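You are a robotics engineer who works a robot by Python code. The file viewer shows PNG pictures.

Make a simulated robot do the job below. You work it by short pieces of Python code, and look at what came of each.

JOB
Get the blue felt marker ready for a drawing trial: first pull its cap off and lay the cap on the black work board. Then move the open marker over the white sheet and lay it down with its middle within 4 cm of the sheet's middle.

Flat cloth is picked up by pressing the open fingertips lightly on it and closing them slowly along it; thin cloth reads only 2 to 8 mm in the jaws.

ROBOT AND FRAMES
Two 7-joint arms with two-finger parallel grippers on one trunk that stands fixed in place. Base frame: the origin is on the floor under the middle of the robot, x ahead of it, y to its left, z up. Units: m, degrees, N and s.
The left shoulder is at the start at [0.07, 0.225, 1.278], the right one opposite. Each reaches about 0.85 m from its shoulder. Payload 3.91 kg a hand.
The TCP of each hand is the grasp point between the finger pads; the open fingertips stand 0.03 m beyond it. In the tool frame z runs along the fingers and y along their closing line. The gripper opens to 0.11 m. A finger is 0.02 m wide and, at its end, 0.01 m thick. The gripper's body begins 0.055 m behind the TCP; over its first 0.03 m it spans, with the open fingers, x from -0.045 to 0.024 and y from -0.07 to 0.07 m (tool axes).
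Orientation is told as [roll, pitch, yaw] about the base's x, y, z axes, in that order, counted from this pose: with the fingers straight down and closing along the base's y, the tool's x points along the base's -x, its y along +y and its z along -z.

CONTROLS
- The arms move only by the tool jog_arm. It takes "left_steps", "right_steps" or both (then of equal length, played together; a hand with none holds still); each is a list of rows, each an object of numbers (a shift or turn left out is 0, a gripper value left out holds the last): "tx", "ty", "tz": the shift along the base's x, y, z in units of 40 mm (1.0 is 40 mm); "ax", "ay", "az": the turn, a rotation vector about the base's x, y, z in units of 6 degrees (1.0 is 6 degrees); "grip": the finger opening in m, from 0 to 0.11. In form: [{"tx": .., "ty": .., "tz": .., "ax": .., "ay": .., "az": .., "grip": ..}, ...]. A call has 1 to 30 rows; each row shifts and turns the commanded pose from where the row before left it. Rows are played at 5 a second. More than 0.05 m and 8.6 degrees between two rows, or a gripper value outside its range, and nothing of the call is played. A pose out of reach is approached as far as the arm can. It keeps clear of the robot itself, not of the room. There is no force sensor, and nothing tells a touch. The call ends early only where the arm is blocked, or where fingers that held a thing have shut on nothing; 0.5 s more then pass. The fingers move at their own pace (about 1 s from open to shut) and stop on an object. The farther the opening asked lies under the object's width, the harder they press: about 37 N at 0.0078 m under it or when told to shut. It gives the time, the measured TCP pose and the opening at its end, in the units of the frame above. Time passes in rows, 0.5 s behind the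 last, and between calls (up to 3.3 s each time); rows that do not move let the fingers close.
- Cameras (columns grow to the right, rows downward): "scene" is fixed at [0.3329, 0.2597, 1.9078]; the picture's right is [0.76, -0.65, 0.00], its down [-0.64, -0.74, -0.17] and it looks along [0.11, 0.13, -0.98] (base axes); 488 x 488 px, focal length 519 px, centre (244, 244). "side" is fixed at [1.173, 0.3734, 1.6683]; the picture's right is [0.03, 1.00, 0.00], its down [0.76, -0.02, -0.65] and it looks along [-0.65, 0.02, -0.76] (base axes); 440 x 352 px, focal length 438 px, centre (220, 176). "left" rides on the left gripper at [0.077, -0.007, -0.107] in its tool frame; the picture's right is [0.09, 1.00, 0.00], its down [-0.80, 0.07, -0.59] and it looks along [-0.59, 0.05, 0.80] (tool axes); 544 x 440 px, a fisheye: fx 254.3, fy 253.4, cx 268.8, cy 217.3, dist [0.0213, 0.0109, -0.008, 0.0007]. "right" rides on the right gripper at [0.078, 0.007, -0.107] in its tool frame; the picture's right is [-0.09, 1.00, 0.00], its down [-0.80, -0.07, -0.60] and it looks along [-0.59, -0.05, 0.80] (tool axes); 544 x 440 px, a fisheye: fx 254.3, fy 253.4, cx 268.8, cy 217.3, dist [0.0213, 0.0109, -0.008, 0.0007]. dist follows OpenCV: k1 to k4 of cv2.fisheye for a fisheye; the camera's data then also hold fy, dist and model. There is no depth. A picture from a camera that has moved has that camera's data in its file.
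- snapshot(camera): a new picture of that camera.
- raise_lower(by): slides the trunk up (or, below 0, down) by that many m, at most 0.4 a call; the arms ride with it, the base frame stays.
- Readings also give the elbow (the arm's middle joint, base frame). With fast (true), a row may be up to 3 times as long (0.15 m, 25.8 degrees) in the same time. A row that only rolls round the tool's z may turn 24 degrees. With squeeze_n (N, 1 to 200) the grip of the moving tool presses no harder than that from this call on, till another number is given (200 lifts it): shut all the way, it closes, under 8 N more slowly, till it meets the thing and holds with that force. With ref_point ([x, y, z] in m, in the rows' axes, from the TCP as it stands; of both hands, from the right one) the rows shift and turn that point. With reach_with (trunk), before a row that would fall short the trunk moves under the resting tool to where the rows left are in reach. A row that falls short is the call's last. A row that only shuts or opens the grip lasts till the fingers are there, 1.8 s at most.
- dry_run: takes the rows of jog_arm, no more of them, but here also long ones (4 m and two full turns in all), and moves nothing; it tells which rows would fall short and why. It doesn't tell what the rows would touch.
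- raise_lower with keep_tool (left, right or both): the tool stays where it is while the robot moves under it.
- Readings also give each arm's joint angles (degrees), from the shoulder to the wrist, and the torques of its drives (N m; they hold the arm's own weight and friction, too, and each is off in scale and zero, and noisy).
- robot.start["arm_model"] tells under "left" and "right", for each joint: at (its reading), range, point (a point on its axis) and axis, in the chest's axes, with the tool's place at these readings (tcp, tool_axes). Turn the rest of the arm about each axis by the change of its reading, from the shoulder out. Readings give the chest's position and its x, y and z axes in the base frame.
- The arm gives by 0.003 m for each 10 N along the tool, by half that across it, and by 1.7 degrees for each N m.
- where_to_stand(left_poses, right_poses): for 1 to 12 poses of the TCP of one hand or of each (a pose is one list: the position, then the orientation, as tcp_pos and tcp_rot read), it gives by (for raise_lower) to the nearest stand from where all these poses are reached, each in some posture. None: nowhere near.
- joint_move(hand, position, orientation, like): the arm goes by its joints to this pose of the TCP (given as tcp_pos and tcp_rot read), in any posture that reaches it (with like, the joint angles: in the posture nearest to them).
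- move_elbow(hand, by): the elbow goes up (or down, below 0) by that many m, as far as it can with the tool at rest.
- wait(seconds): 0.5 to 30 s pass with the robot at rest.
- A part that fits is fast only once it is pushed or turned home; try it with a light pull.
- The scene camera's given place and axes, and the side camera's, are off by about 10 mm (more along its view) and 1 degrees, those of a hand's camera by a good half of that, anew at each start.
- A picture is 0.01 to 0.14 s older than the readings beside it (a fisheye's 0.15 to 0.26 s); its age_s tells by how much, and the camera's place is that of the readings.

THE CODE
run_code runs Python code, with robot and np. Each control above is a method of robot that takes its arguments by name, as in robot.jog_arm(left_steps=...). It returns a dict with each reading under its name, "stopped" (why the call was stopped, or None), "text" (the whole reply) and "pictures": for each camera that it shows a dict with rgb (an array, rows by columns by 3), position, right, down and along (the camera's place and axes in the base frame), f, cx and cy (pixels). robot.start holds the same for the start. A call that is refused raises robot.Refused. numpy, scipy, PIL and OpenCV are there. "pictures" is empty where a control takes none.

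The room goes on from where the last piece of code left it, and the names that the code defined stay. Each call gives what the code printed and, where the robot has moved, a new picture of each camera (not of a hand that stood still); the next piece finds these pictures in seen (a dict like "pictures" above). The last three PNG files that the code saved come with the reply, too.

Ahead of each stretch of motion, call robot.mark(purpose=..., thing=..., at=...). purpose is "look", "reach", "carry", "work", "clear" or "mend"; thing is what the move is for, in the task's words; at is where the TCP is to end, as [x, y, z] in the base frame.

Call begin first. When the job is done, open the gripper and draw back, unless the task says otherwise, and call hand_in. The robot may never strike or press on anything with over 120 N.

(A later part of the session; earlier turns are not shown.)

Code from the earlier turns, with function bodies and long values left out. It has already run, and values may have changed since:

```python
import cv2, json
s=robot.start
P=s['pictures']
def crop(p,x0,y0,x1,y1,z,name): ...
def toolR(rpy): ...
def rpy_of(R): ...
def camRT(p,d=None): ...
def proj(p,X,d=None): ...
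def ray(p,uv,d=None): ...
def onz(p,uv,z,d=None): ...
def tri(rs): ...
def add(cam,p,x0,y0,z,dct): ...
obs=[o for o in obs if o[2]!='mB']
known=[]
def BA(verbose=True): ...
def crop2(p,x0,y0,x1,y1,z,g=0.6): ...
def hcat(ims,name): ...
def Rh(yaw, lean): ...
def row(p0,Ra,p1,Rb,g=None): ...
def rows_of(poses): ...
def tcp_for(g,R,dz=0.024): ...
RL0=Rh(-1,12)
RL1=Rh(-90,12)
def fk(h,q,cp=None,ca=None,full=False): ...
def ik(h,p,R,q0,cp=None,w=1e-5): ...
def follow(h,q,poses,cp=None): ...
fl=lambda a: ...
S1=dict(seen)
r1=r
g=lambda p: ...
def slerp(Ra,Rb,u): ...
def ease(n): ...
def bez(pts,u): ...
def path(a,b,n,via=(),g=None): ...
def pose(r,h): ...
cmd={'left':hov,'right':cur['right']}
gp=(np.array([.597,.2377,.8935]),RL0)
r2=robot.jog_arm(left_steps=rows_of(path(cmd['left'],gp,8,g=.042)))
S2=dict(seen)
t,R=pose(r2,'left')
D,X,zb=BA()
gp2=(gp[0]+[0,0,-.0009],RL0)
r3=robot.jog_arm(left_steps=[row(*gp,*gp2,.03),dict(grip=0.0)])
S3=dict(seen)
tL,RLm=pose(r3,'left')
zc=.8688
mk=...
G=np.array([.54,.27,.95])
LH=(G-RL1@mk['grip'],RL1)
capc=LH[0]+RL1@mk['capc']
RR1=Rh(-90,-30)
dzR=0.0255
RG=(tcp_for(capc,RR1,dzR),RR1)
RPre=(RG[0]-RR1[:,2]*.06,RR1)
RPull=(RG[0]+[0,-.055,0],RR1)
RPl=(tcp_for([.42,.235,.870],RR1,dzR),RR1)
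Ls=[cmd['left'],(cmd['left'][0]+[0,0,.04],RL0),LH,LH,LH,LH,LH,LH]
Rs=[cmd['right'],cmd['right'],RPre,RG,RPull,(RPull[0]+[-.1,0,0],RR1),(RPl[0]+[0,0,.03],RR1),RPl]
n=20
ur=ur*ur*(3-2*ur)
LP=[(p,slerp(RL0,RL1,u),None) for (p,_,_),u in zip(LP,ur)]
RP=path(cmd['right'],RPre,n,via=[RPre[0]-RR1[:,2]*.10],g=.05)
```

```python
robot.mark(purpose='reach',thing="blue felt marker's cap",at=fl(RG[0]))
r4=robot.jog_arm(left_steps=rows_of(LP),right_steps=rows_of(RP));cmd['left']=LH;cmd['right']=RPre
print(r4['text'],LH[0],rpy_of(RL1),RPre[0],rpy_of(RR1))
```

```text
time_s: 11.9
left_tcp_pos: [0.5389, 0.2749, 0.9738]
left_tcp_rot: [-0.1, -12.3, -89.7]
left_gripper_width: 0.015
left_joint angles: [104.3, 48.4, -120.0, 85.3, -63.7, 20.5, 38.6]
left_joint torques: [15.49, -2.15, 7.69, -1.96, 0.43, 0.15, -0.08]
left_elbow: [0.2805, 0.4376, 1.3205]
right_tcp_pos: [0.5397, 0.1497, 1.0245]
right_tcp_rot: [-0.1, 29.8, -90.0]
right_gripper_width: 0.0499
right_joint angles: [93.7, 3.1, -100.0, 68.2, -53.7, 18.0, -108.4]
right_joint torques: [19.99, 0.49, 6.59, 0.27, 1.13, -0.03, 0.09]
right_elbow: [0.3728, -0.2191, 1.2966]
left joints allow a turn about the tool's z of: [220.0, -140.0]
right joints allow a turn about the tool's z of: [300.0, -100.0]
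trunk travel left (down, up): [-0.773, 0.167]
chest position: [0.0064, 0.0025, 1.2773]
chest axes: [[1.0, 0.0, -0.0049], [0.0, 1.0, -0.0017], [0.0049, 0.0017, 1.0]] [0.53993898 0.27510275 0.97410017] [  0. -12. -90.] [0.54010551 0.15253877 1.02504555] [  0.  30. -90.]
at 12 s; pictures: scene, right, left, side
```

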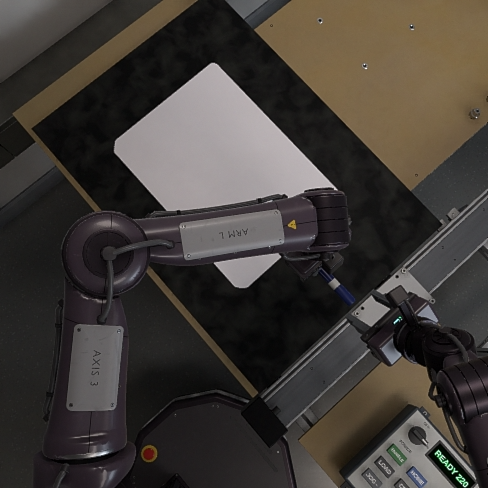

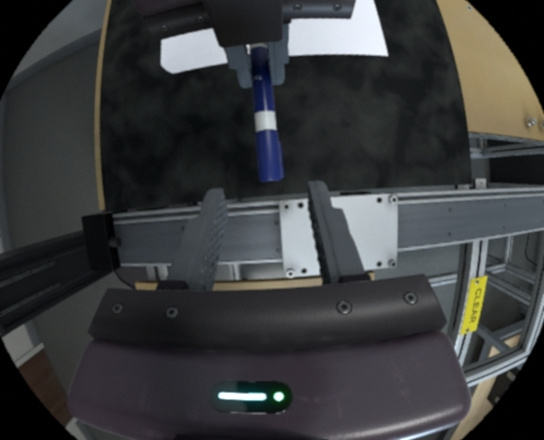

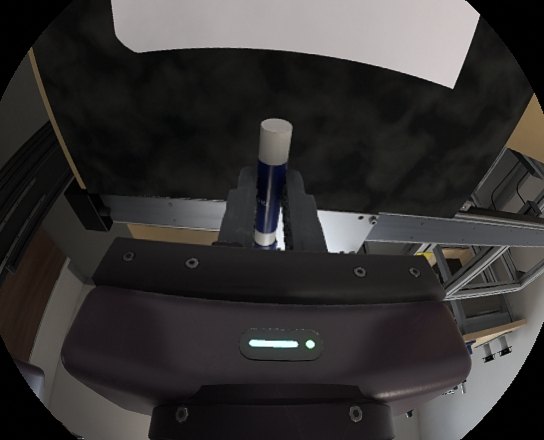

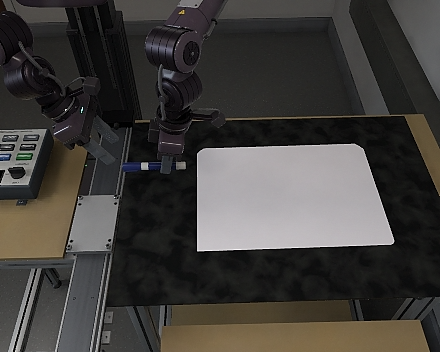

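```python
S4=dict(seen)
from PIL import ImageDraw
def over(p,d,box,z,pts,name,g=.6):
    im=crop2(p,*box,z,g);dr=ImageDraw.Draw(im)
    for Y in pts:
        u,v=(proj(p,np.array(Y),d)-box[:2])*z;dr.ellipse([u-3,v-3,u+3,v+3],fill=(255,0,0))
    im.save(name)
tL,RLm=pose(r4,'left');tR,RRm=pose(r4,'right')
pts=[tL+RLm@v for v in mk.values()];print(np.round(pts,4))
def tipc(r,h):
    t,R=pose(r,h);w=r[h+'_gripper_width']/2
    return [t+R@np.array([x,y,.03]) for x in(-.0092,.0092) for y in(-w,w)]
al=pts+tipc(r4,'left')+tipc(r4,'right')
over(S4['right'],D['right'],(190,30,350,240),6,al,'a.png')
over(S4['side'],D['side'],(80,125,200,190),12,al,'b.png')
over(S4['scene'],D['scene'],(290,240,400,350),9,al,'c.png')
```

```text
[[0.5386 0.312  0.9495]
 [0.5389 0.2697 0.9497]
 [0.5393 0.216  0.9508]
 [0.5394 0.195  0.9511]
 [0.5396 0.176  0.9512]]
at 12 s; pictures: a.png, b.png, c.png
```

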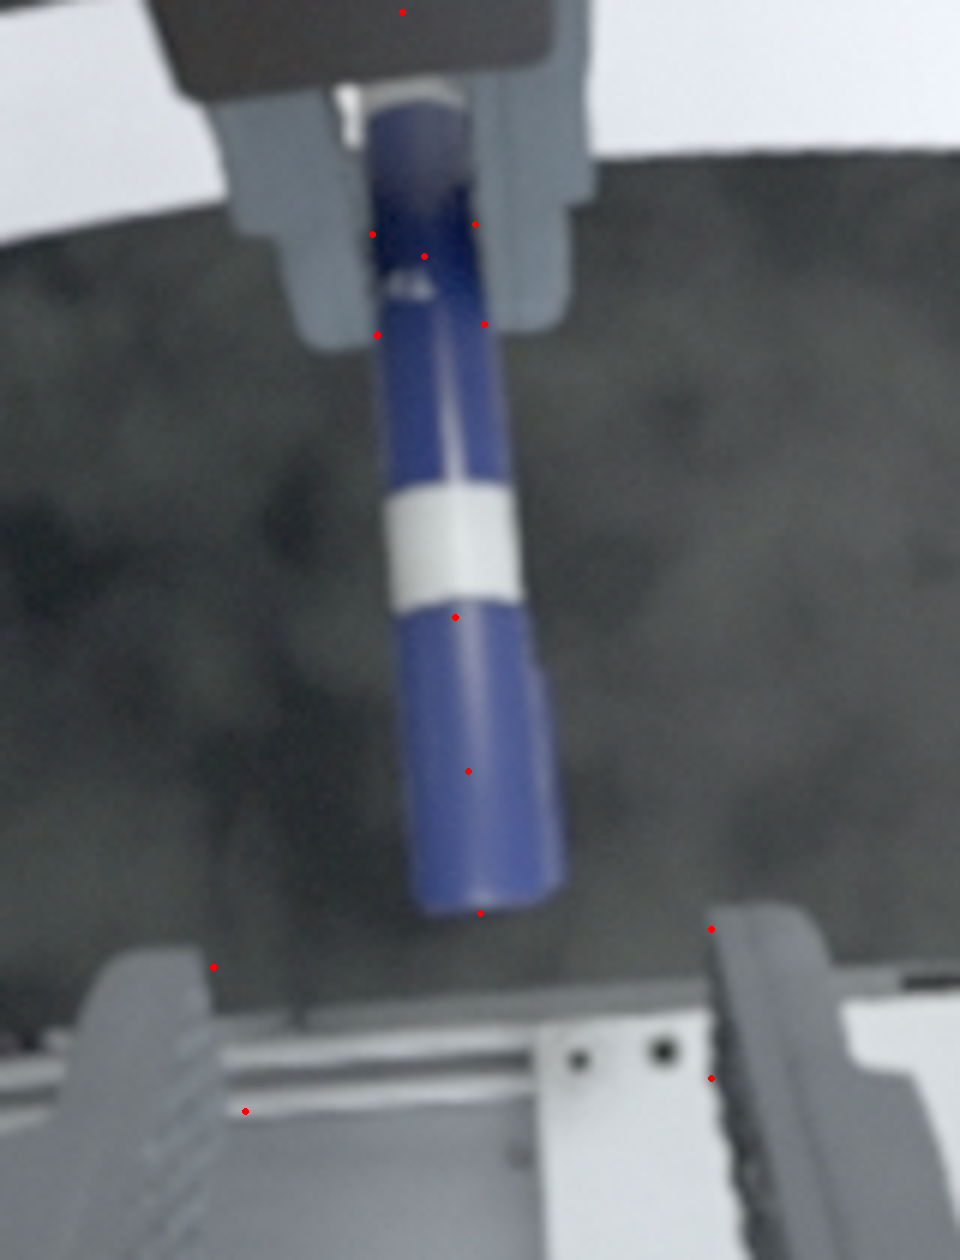

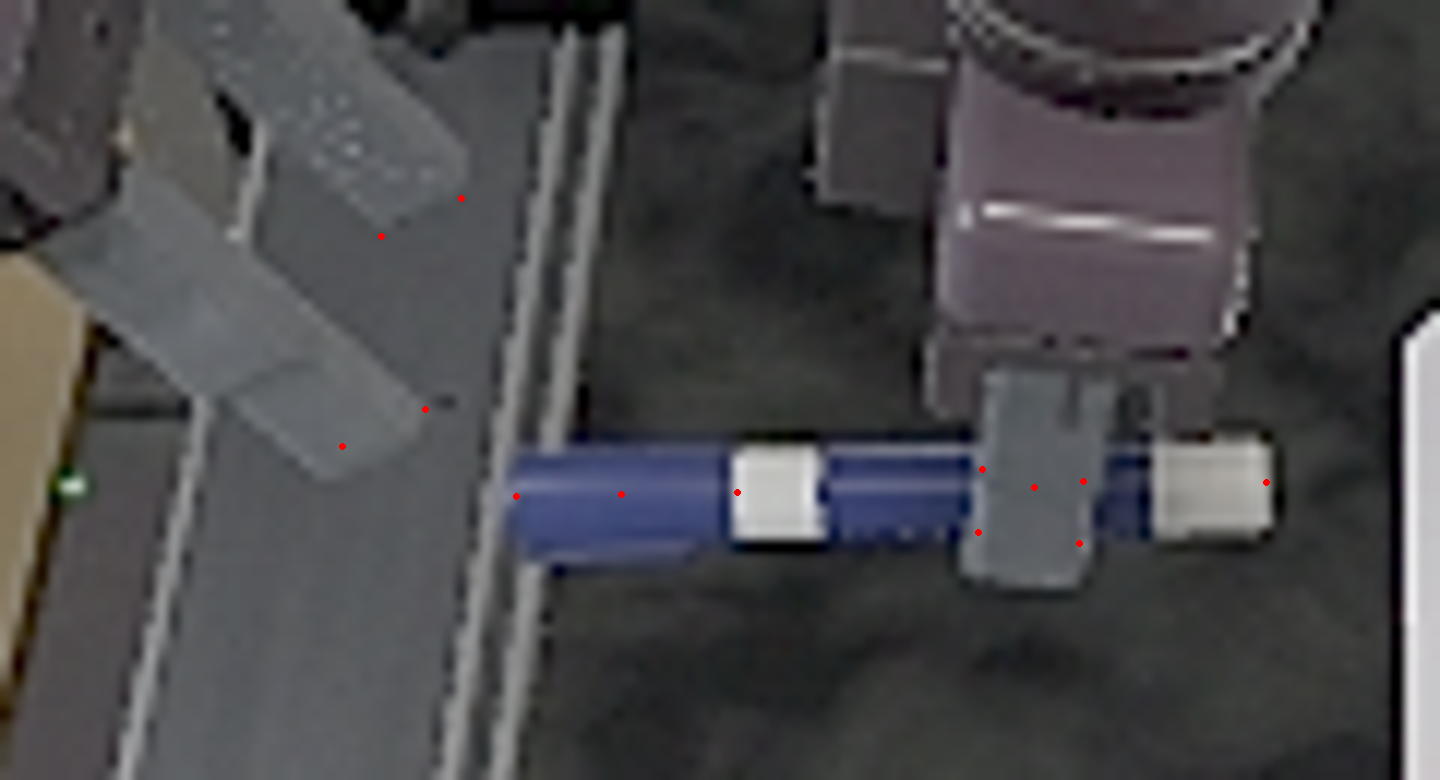

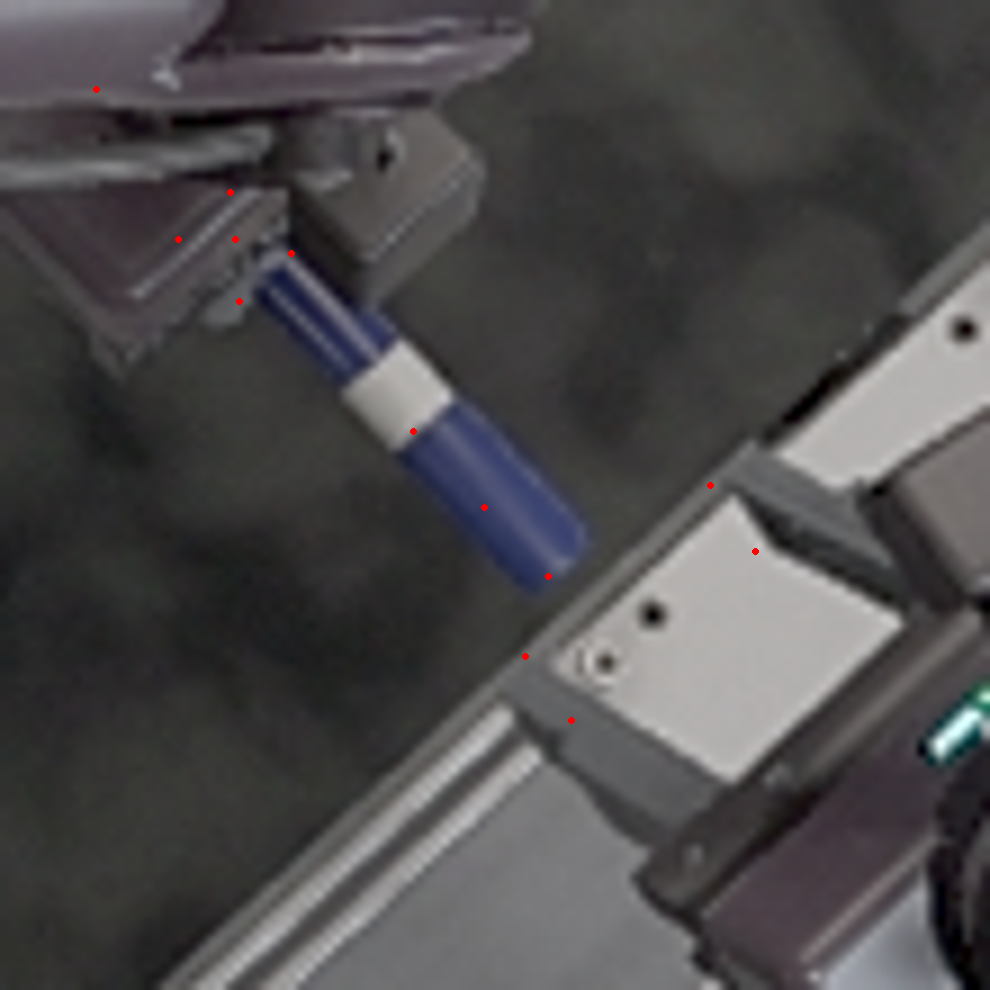

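```python
CT={}
for h in('left','right'):
    t,R=pose(s,h);Rc,tc=camRT(P[h]);CT[h]=(R.T@Rc,R.T@(tc-t))
def pose_pic(p,h):
    Rc,tc=camRT(p);R=Rc@CT[h][0].T;return tc-R@CT[h][1],R
for h in('left','right'):
    t,R=pose_pic(S4[h],h);print(h,t.round(4),rpy_of(R).round(2),CT[h][1])
for S,rr in((S1,r1),(S2,r2),(S3,r3)):
    t,R=pose_pic(S['left'],'left');print(t.round(4),rpy_of(R).round(2),rr['left_tcp_pos'],rr['left_tcp_rot'])
for nm,uv in dict(b0=(389,560),b1=(520,545),c0=(405,780),c1=(555,770),e0=(412,890),e1=(567,875),g0=(372,250),g1=(478,240)).items():
    print(nm,onz(S4['right'],(190+uv[0]/6,30+uv[1]/6),.951,D['right']).round(4))
t,R=pose_pic(S4['right'],'right')
for y in(-.025,.025):print((proj(S4['right'],t+R@np.array([.0092,y,.03]),D['right'])-(190,30))*6)
```

```text
left [0.5393 0.2736 0.975 ] [ -0.18 -12.47 -89.71] [ 0.0783     -0.00667381 -0.10707736]
right [0.5388 0.1512 1.0259] [ -0.15  29.8  -89.91] [ 0.0765882   0.00642378 -0.10778957]
[0.5712 0.2387 0.9728] [ -0.04 -11.99  -0.81] [0.5691, 0.2399, 0.9736] [-0.1, -11.9, -0.8]
[0.5983 0.2369 0.8927] [ -0.33 -12.26  -1.09] [0.5966, 0.2375, 0.8934] [-0.2, -12.0, -1.0]
[0.5964 0.2374 0.8915] [ -0.46 -12.11  -1.07] [0.5962, 0.2385, 0.8929] [-0.4, -12.0, -1.0]
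b0 [0.5311 0.2248 0.951 ]
b1 [0.5487 0.2253 0.951 ]
c0 [0.531  0.1945 0.951 ]
c1 [0.5509 0.1943 0.951 ]
e0 [0.5308 0.1798 0.951 ]
e1 [0.5514 0.1802 0.951 ]
g0 [0.5318 0.271  0.951 ]
g1 [0.5466 0.2709 0.951 ]
[199.24787646 954.59618025]
[702.55497304 914.53258094]
at 12 s; pictures: none, as the robot has not moved
```

```python
capg=np.array([.5419,.1965,.9500])
RG=(tcp_for(capg,RR1,.0252),RR1)
r5=robot.jog_arm(right_steps=rows_of(path(cmd['right'],RG,7,g=.04)));cmd['right']=RG
print(r5['text'],RG[0])
```

```text
time_s: 13.6
left_tcp_pos: [0.5389, 0.275, 0.9738]
left_tcp_rot: [-0.1, -12.3, -89.7]
left_gripper_width: 0.015
left_joint angles: [104.3, 48.4, -120.0, 85.3, -63.8, 20.5, 38.6]
left_joint torques: [15.48, -2.19, 7.73, -1.89, 0.32, 0.2, -0.18]
left_elbow: [0.2805, 0.4376, 1.3205]
right_tcp_pos: [0.5421, 0.1814, 0.9723]
right_tcp_rot: [0.0, 29.6, -90.0]
right_gripper_width: 0.0399
right_joint angles: [88.4, -4.7, -103.8, 58.0, -49.5, 17.8, -110.6]
right_joint torques: [20.07, -1.21, 5.87, 0.18, 1.07, -0.02, 0.15]
right_elbow: [0.3681, -0.1838, 1.2667]
right joints allow a turn about the tool's z of: [330.0, -100.0]
trunk travel left (down, up): [-0.773, 0.167]
chest position: [0.0064, 0.0028, 1.2773]
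chest axes: [[1.0, 0.0, -0.005], [0.0, 1.0, -0.002], [0.005, 0.002, 1.0]] [0.5419     0.1839     0.97182384]
at 14 s; pictures: scene, right, side
```

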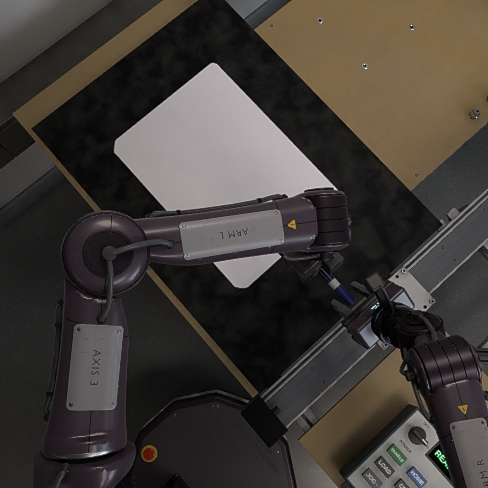

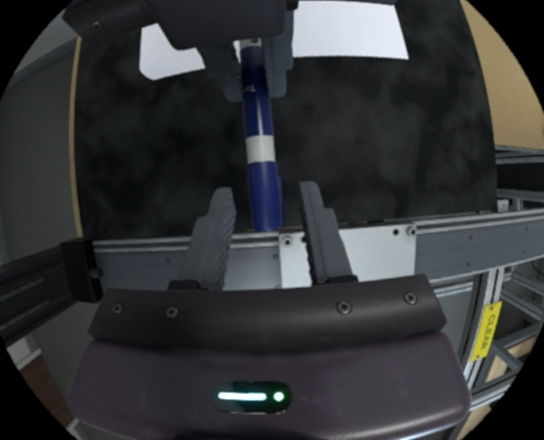

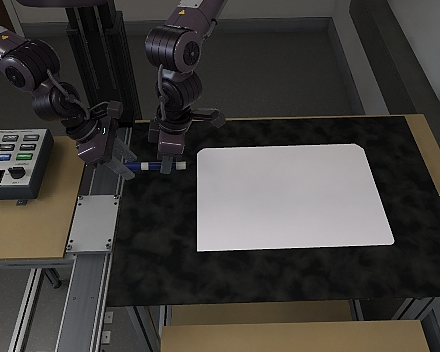

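```python
S5=dict(seen)
al=pts+tipc(r5,'right')
over(S5['right'],D['right'],(200,120,340,260),8,al,'a.png')
over(S5['side'],D['side'],(90,135,200,190),12,al,'b.png')
over(S5['scene'],D['scene'],(310,255,390,335),11,al,'c.png')
print(pose_pic(S5['right'],'right')[0])
```

```text
[0.54135541 0.18224922 0.97283846]
at 14 s; pictures: a.png, b.png, c.png
```

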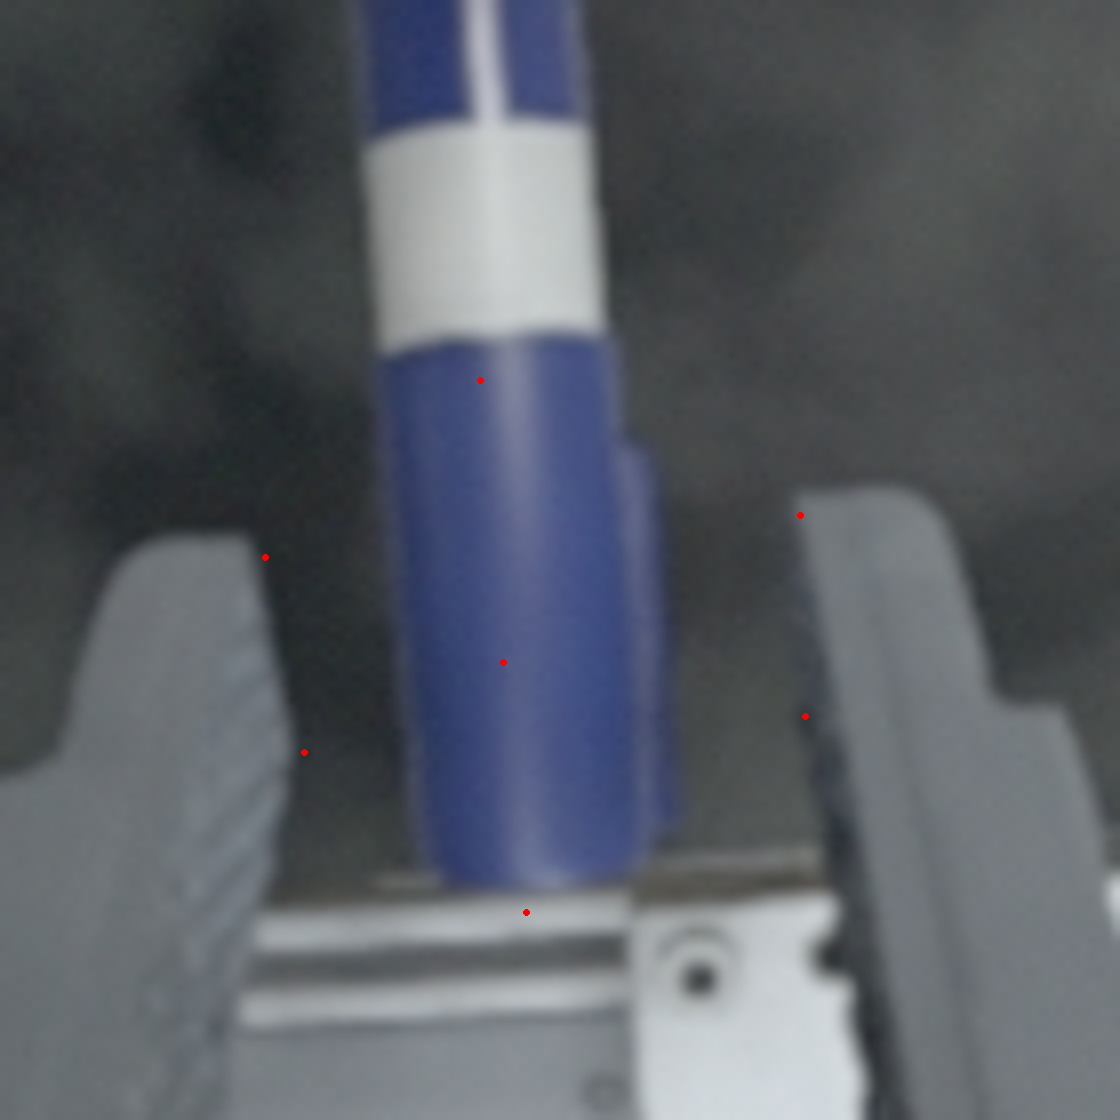

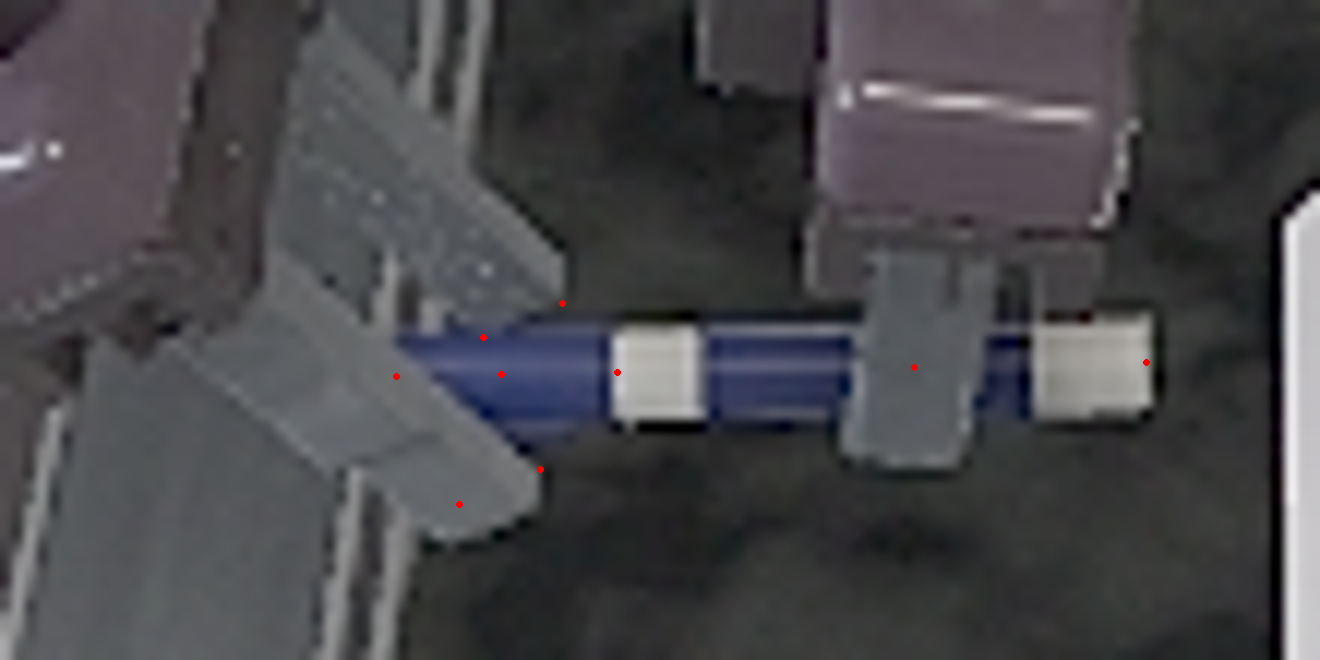

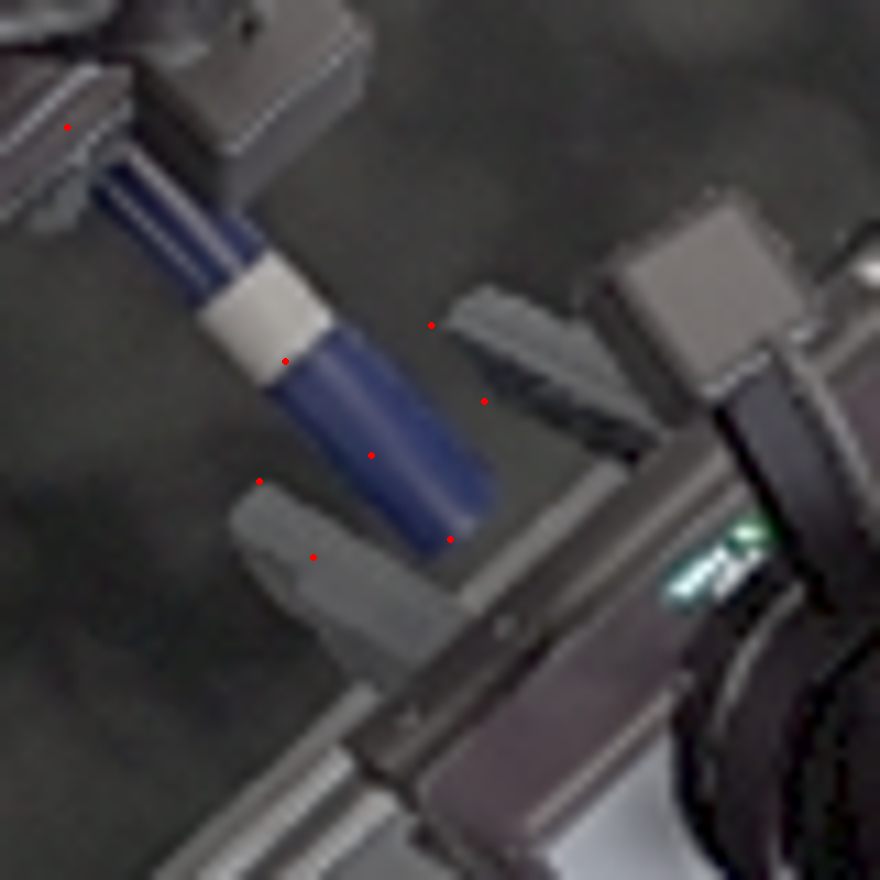

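```python
r6=robot.jog_arm(right_steps=[dict(grip=0.0)])
print(r6['text'])
```

```text
time_s: 14.3
left_tcp_pos: [0.5391, 0.275, 0.9738]
left_tcp_rot: [-0.1, -12.3, -89.7]
left_gripper_width: 0.015
left_joint angles: [104.3, 48.4, -120.0, 85.3, -63.7, 20.5, 38.6]
left_joint torques: [15.49, -1.89, 7.64, -1.2, 0.33, 0.19, -0.11]
left_elbow: [0.2805, 0.4376, 1.3205]
right_tcp_pos: [0.5421, 0.1812, 0.9722]
right_tcp_rot: [-0.1, 29.6, -90.0]
right_gripper_width: 0.0194
right_joint angles: [88.5, -4.8, -103.9, 57.8, -49.6, 17.9, -110.6]
right_joint torques: [21.07, -0.91, 5.88, -0.58, 1.11, 0.03, 0.05]
right_elbow: [0.3674, -0.1781, 1.267]
right joints allow a turn about the tool's z of: [330.0, -100.0]
trunk travel left (down, up): [-0.773, 0.167]
chest position: [0.0064, 0.0028, 1.2773]
chest axes: [[1.0, 0.0, -0.0049], [0.0, 1.0, -0.0019], [0.0049, 0.0019, 1.0]]
at 14 s; pictures: scene, right, side
```

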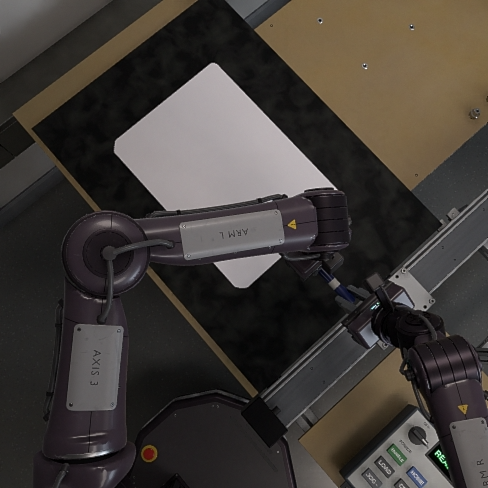

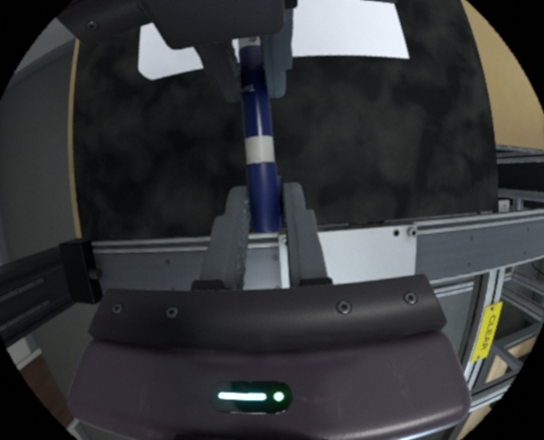

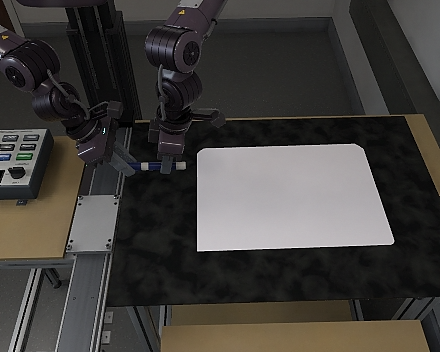

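```python
RPull=(RG[0]+[0.0002,-.042,0],RR1)
robot.mark(purpose='work',thing="blue felt marker's cap",at=fl(RPull[0]))
ds=np.array([0,1.5,3.5,6,8.5,11,14,17.5,22,27.5,33.5,39,42])/42
r7=robot.jog_arm(right_steps=rows_of([(RG[0]+(RPull[0]-RG[0])*u,RR1,None) for u in ds]));cmd['right']=RPull
print(r7['text'],r7['stopped'])
```

```text
time_s: 17.2
left_tcp_pos: [0.5385, 0.2749, 0.9742]
left_tcp_rot: [-0.3, -11.9, -90.1]
left_gripper_width: 0.015
left_joint angles: [104.4, 48.2, -120.1, 85.3, -64.1, 20.4, 38.4]
left_joint torques: [15.47, -1.53, 7.84, -1.81, 0.38, 0.15, -0.12]
left_elbow: [0.2799, 0.4341, 1.3241]
right_tcp_pos: [0.5403, 0.1403, 0.9719]
right_tcp_rot: [-0.1, 29.6, -90.1]
right_gripper_width: 0.0194
right_joint angles: [88.9, 3.5, -103.3, 66.7, -49.5, 16.2, -111.1]
right_joint torques: [21.02, -1.67, 6.48, -0.02, 1.02, 0.12, 0.01]
right_elbow: [0.3725, -0.2223, 1.2658]
right joints allow a turn about the tool's z of: [320.0, -100.0]
trunk travel left (down, up): [-0.773, 0.167]
chest position: [0.0065, 0.0025, 1.2773]
chest axes: [[1.0, 0.0, -0.005], [0.0, 1.0, -0.0017], [0.005, 0.0017, 1.0]] None
at 17 s; pictures: scene, right, side
```

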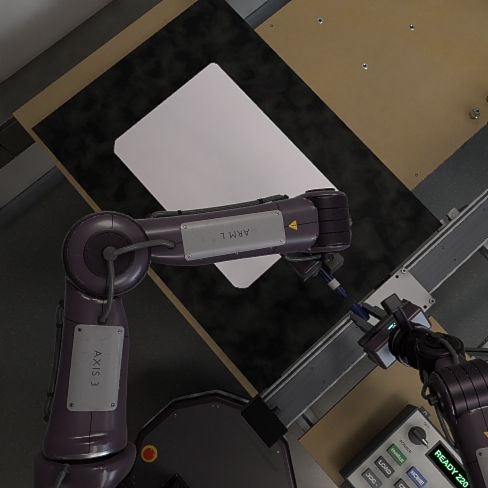

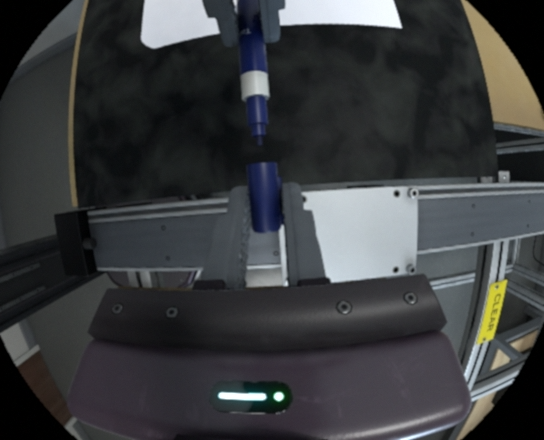

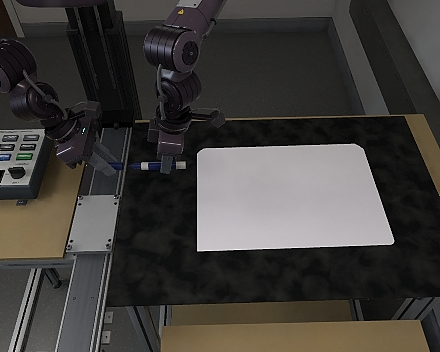

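```python
S7=dict(seen)
sh=np.array(r7['right_tcp_pos'])-r6['right_tcp_pos']
al=pts+[p+sh for p in pts[2:]]+tipc(r7,'right')
over(S7['side'],D['side'],(80,135,200,190),12,al,'b.png')
over(S7['right'],D['right'],(200,20,340,260),5,al,'a.png')
pl=robot.snapshot(camera='left')['pictures']['left']
hcat([crop2(S3['left'],220,105,320,260,6,.55),crop2(pl,220,105,320,260,6,.55)],'c.png')
```

```text
at 17 s; pictures: b.png, a.png, c.png
```

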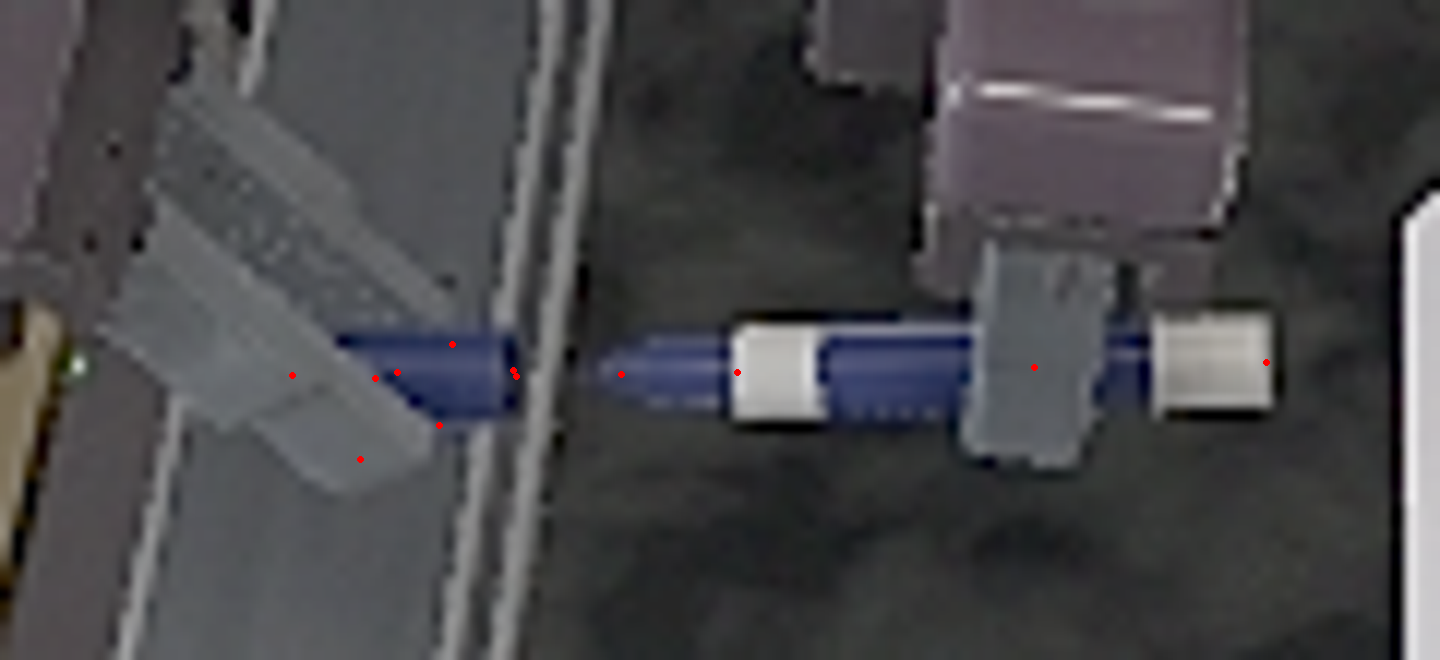

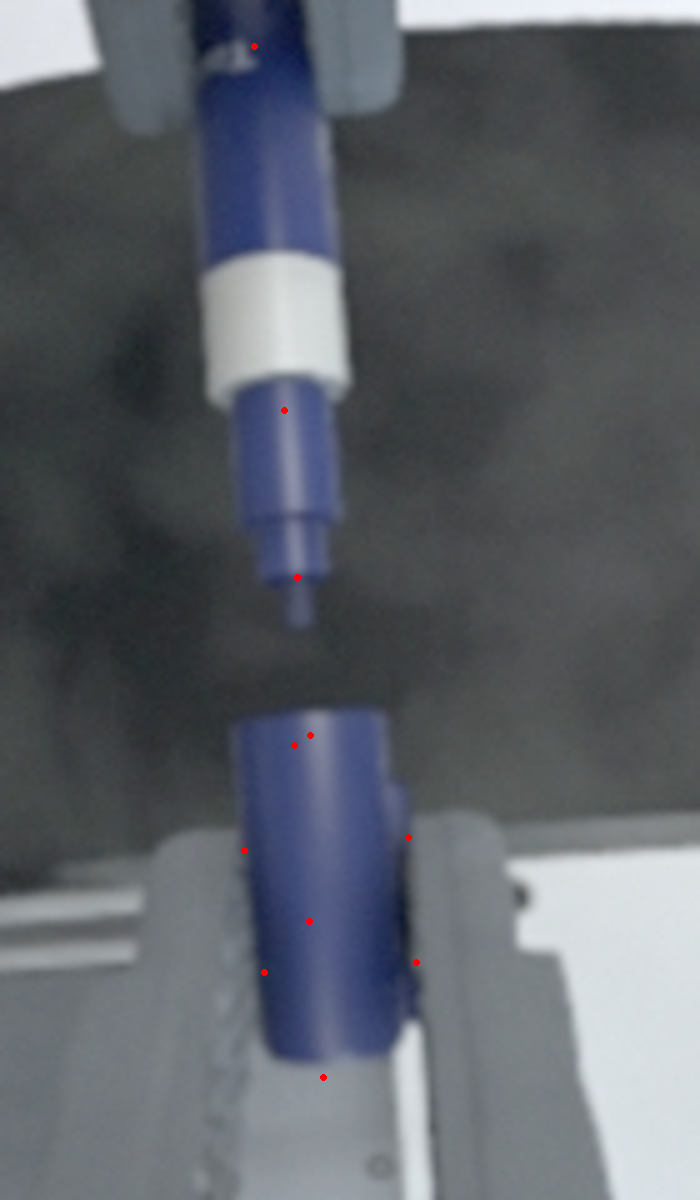

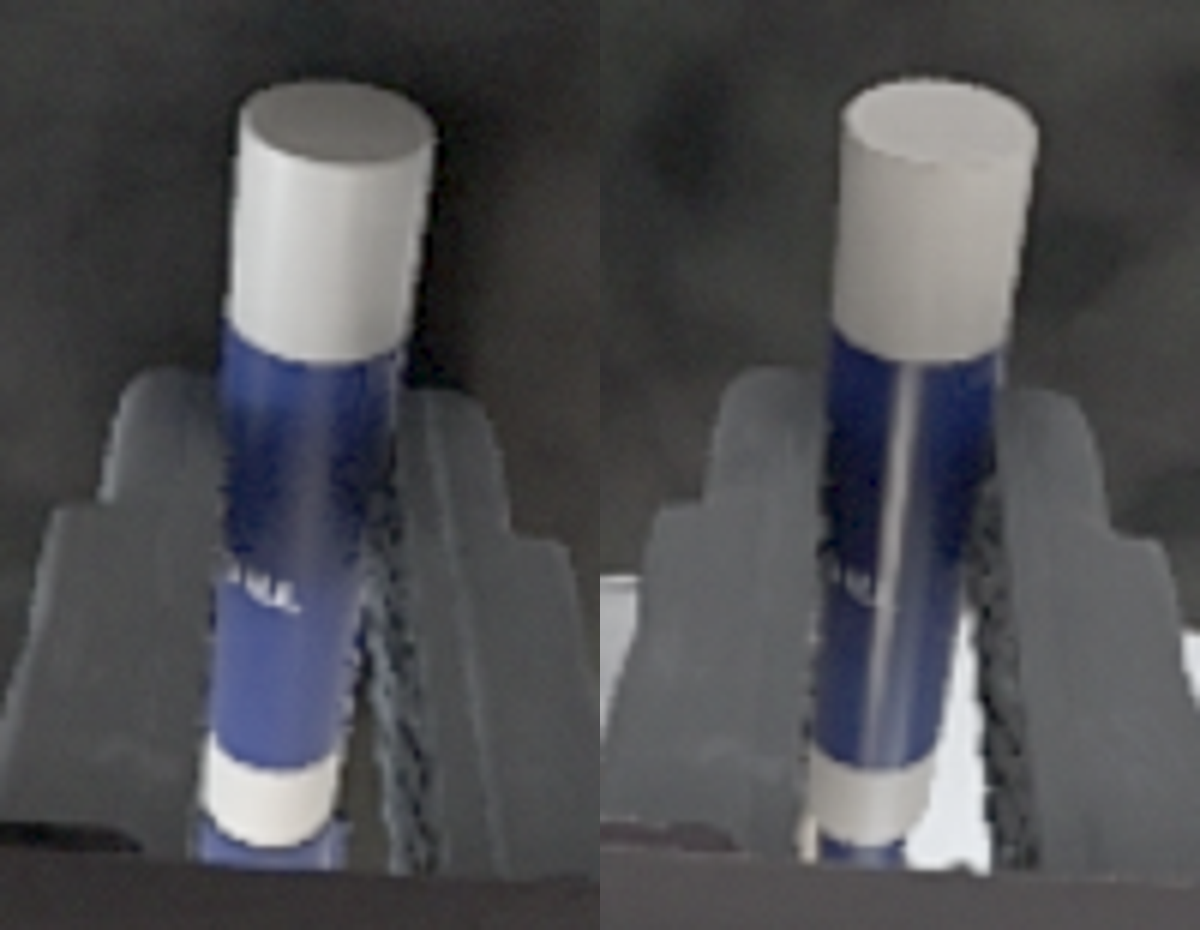

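```python
RPl=(np.array([.425,.227,.8913]),RR1)
robot.mark(purpose='carry',thing="marker's cap to the black work board",at=fl(RPl[0]))
pp=path(cmd['right'],RPl,15,via=[[.45,.132,.972],[.425,.227,.965]])
r8=robot.jog_arm(right_steps=rows_of(pp));cmd['right']=RPl
print(r8['text'],r8['stopped'])
```

```text
time_s: 20.7
left_tcp_pos: [0.5384, 0.2748, 0.9743]
left_tcp_rot: [-0.3, -11.9, -90.1]
left_gripper_width: 0.0149
left_joint angles: [104.4, 48.1, -120.1, 85.3, -64.1, 20.4, 38.4]
left_joint torques: [15.57, -1.85, 7.93, -1.74, 0.38, 0.15, -0.1]
left_elbow: [0.2799, 0.4341, 1.3241]
right_tcp_pos: [0.4238, 0.2249, 0.891]
right_tcp_rot: [0.0, 30.0, -89.9]
right_gripper_width: 0.0194
right_joint angles: [78.3, -6.0, -106.4, 72.6, -42.6, -0.8, -102.8]
right_joint torques: [17.28, -3.05, 6.38, 2.51, 1.22, -0.08, 0.02]
right_elbow: [0.3594, -0.176, 1.2095]
right joints allow a turn about the tool's z of: [220.0, -100.0]
trunk travel left (down, up): [-0.773, 0.167]
chest position: [0.006, 0.0029, 1.2773]
chest axes: [[1.0, 0.0, -0.0046], [0.0, 1.0, -0.002], [0.0046, 0.002, 1.0]] None
at 21 s; pictures: scene, right, side
```

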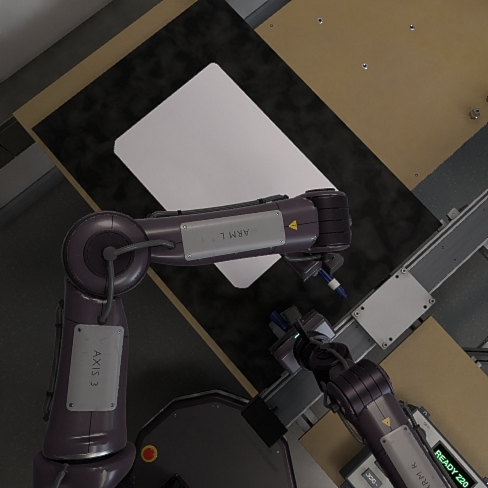

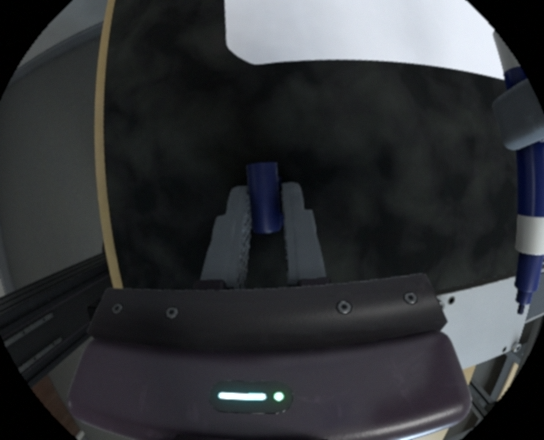

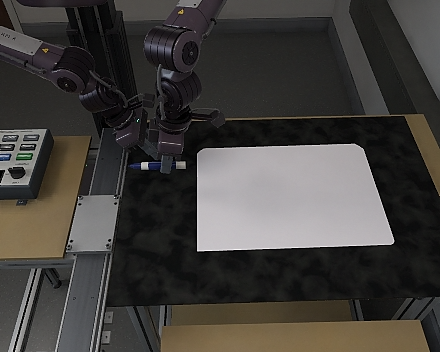

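```python
ROut=(np.array([.41,.12,1.04]),RR1)
robot.mark(purpose='clear',thing="marker's cap",at=fl(ROut[0]))
pp=path(cmd['right'],ROut,10,via=[cmd['right'][0]-RR1[:,2]*.08],g=.045)
r9=robot.jog_arm(right_steps=[dict(grip=.024),dict(grip=.04)]+rows_of(pp));cmd['right']=ROut
print(r9['text'],r9['stopped'])
```

```text
time_s: 24.3
left_tcp_pos: [0.5385, 0.2749, 0.9742]
left_tcp_rot: [-0.3, -11.9, -90.1]
left_gripper_width: 0.0149
left_joint angles: [104.4, 48.1, -120.1, 85.2, -64.0, 20.5, 38.3]
left_joint torques: [15.67, -2.37, 7.75, -2.13, 0.35, 0.15, -0.07]
left_elbow: [0.2799, 0.4341, 1.3241]
right_tcp_pos: [0.4087, 0.1183, 1.041]
right_tcp_rot: [-0.1, 29.9, -90.0]
right_gripper_width: 0.0452
right_joint angles: [93.1, 18.0, -94.3, 104.7, -56.1, 3.2, -92.0]
right_joint torques: [16.81, 0.52, 7.07, 1.52, 1.03, 0.0, 0.02]
right_elbow: [0.3622, -0.2989, 1.2927]
right joints allow a turn about the tool's z of: [270.0, -110.0]
trunk travel left (down, up): [-0.773, 0.167]
chest position: [0.0057, 0.0029, 1.2788]
chest axes: [[1.0, 0.0, -0.0046], [0.0, 1.0, -0.0013], [0.0046, 0.0013, 1.0]] None
at 24 s; pictures: scene, right, side
```

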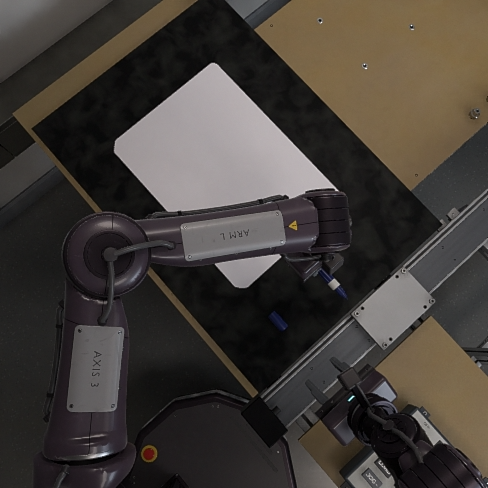

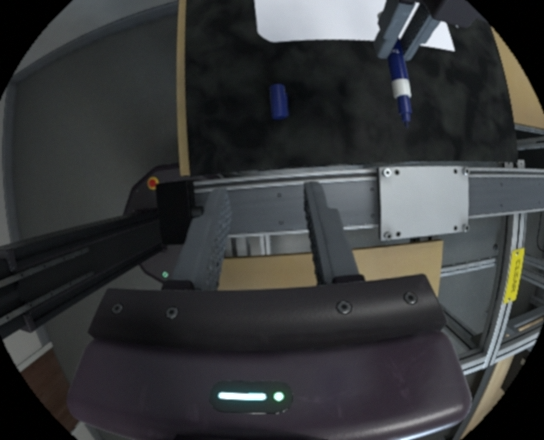

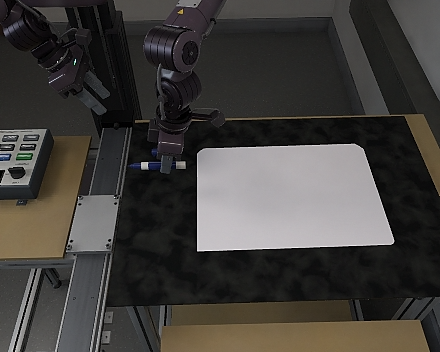

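```python
S9=dict(seen)
from scipy import ndimage as ndi
m=P['scene']['rgb'].min(2)>110;lb,_=ndi.label(m);m=lb==lb[170,230]
vv,uu=np.nonzero(m&~ndi.binary_erosion(m))
W=np.array([onz(P['scene'],(u+.5,v+.5),zb,D['scene'])[:2] for u,v in zip(uu,vv)],np.float32)
rect=cv2.minAreaRect(W);print(rect);SC=np.array(rect[0])
mid=mk['tail']+(mk['cap0']-mk['tail'])*(.060/.096)
for yaw in(-90,-75,-60,-45,-30):
    Rl=Rh(yaw,12);o=Rl@mid;LPl=(np.r_[SC-o[:2],.8928],Rl)
    pp=path(cmd['left'],LPl,18,via=[np.r_[LPl[0][:2]-[0,.06],.985],LPl[0]+[0,0,.07]])
    up=path(LPl,(LPl[0]+[-.04,0,.14],Rl),8,via=[LPl[0]+[0,0,.08]])
    print(yaw,LPl[0],robot.dry_run(left_steps=rows_of(pp)+rows_of(up))['text'])
    follow('left',np.array(r9['left_joint angles']),[cmd['left'],LPl])
```

```text
((0.5522502660751343, 0.5425447821617126), (0.29785290360450745, 0.4212541878223419), 0.5390103459358215)
-90 [0.55215801 0.56535004 0.8928    ] left hand would fall short: row 15 (row 15: joint 3 at its end (1 is at the shoulder); short by 0.01 m and 0.0 degrees; another posture of the arm reaches the last pose; with reach_with the robot looks for a place from which the rows are in reach)
[0.552 0.565 0.893] [  77.   36. -147.   11.  -46.   68.    8.] 0.0044 elb [0.309 0.392 1.205] w5 [0.538 0.54  1.12 ] w6 [0.548 0.602 1.079]
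-75 [0.54625872 0.5645491  0.8928    ] every row is in reach
[0.546 0.565 0.893] [  85.   43. -144.   28.  -44.   56.   24.] 0.0 elb [0.295 0.422 1.243] w5 [0.524 0.55  1.131] w6 [0.536 0.603 1.079]
-60 [0.54076774 0.56224859 0.8928    ] every row is in reach
[0.541 0.562 0.893] [  87.   49. -132.   35.  -51.   44.   32.] 0.0 elb [0.276 0.443 1.254] w5 [0.513 0.555 1.141] w6 [0.521 0.596 1.079]
-45 [0.53605928 0.5586053  0.8928    ] every row is in reach
[0.536 0.559 0.893] [  88.   55. -125.   45.  -53.   33.   45.] 0.0 elb [0.253 0.463 1.261] w5 [0.498 0.555 1.146] w6 [0.508 0.586 1.079]
-30 [0.5324542  0.55386752 0.8928    ] every row is in reach
[0.532 0.554 0.893] [  88.   60. -121.   52.  -52.   24.   61.] 0.0 elb [0.234 0.477 1.264] w5 [0.485 0.55  1.149] w6 [0.498 0.574 1.079]
at 24 s; pictures: scene, side
```

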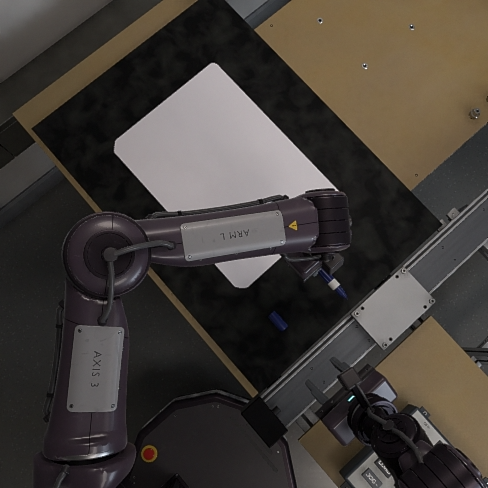

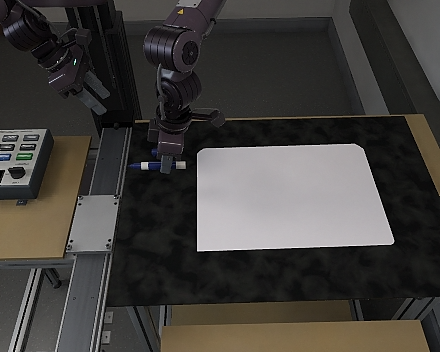

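```python
Rl=Rh(-45,12);o=Rl@mid;LPl=(np.r_[SC-o[:2],.8926],Rl)
n=19
pp=path(cmd['left'],LPl,n,via=[np.r_[LPl[0][:2]-[0,.13],.985],LPl[0]+[0,0,.09],LPl[0]+[0,0,.04]])
ur=np.clip(np.linspace(0,1,n+1)/.8,0,1);ur=ur*ur*(3-2*ur)
pp=[(p,slerp(RL1,Rl,u),None) for (p,_,_),u in zip(pp,ur)]
dr=robot.dry_run(left_steps=rows_of(pp))['text'];print(dr)
if dr.startswith('every'):
    robot.mark(purpose='carry',thing='open marker to the middle of the white sheet',at=fl(LPl[0]))
    r10=robot.jog_arm(left_steps=rows_of(pp));cmd['left']=LPl
    print(r10['text'],r10['stopped'])
```

```text
every row is in reach
time_s: 28.4
left_tcp_pos: [0.5367, 0.5595, 0.8927]
left_tcp_rot: [0.0, -12.0, -45.0]
left_gripper_width: 0.0149
left_joint angles: [87.7, 56.9, -121.1, 45.6, -55.4, 30.5, 42.8]
left_joint torques: [13.6, 0.93, 4.52, -3.16, 0.31, 0.03, -0.15]
left_elbow: [0.2495, 0.4652, 1.2606]
right_tcp_pos: [0.4078, 0.116, 1.0409]
right_tcp_rot: [-0.1, 29.9, -90.0]
right_gripper_width: 0.0452
right_joint angles: [93.3, 18.3, -94.1, 104.9, -56.3, 3.5, -91.9]
right_joint torques: [16.85, -0.7, 7.13, 0.91, 1.15, -0.08, 0.06]
right_elbow: [0.3639, -0.2982, 1.2903]
left joints allow a turn about the tool's z of: [230.0, -160.0]
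trunk travel left (down, up): [-0.773, 0.167]
chest position: [0.006, 0.0029, 1.2759]
chest axes: [[1.0, 0.0, -0.0043], [0.0, 1.0, -0.0021], [0.0043, 0.0021, 1.0]] None
at 28 s; pictures: scene, left, side
```

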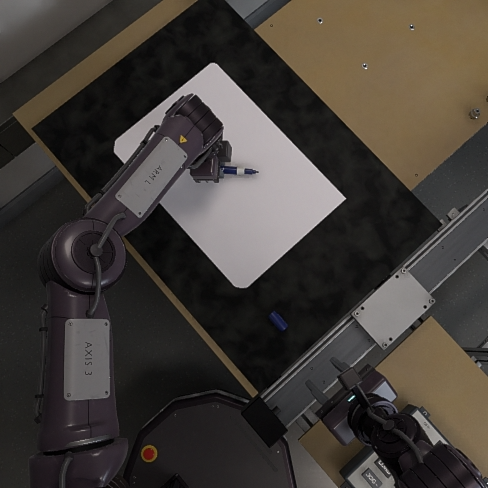

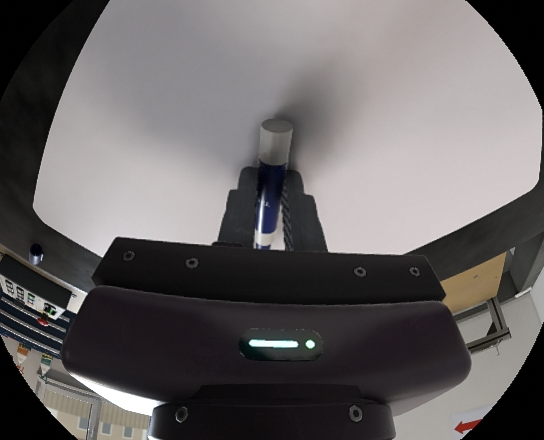

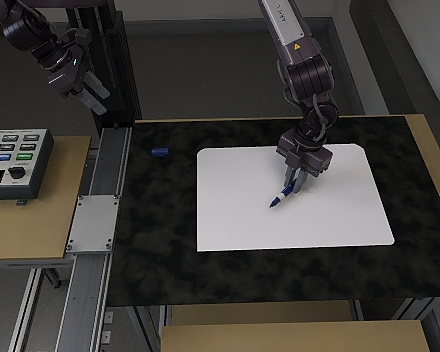

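```python
S10=dict(seen)
LOut=(np.array([.45,.56,1.05]),Rl)
robot.mark(purpose='clear',thing='open marker',at=fl(LOut[0]))
r11=robot.jog_arm(left_steps=[dict(grip=.019),dict(grip=.03)])
print(r11['text'],r11['stopped'])
pl=robot.snapshot(camera='left')['pictures']['left']
hcat([crop2(S10['left'],210,105,330,260,6,.7),crop2(pl,210,105,330,260,6,.7)],'c.png')
```

```text
time_s: 29.9
left_tcp_pos: [0.5362, 0.5594, 0.8927]
left_tcp_rot: [0.0, -12.0, -45.0]
left_gripper_width: 0.0296
left_joint angles: [87.7, 56.9, -121.1, 45.5, -55.5, 30.7, 42.7]
left_joint torques: [13.75, 0.04, 4.62, -3.0, 0.33, 0.03, -0.12]
left_elbow: [0.2481, 0.4671, 1.2574]
right_tcp_pos: [0.4077, 0.1161, 1.0409]
right_tcp_rot: [-0.1, 29.9, -89.9]
right_gripper_width: 0.0452
right_joint angles: [93.3, 18.3, -94.1, 104.9, -56.3, 3.5, -92.0]
right_joint torques: [17.02, 0.05, 7.29, 0.6, 1.12, -0.06, 0.07]
right_elbow: [0.3639, -0.2982, 1.2903]
left joints allow a turn about the tool's z of: [230.0, -160.0]
trunk travel left (down, up): [-0.773, 0.167]
chest position: [0.0057, 0.0028, 1.2758]
chest axes: [[1.0, 0.0, -0.0042], [0.0, 1.0, -0.002], [0.0042, 0.002, 1.0]] None
at 30 s; pictures: scene, left, side, c.png
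```

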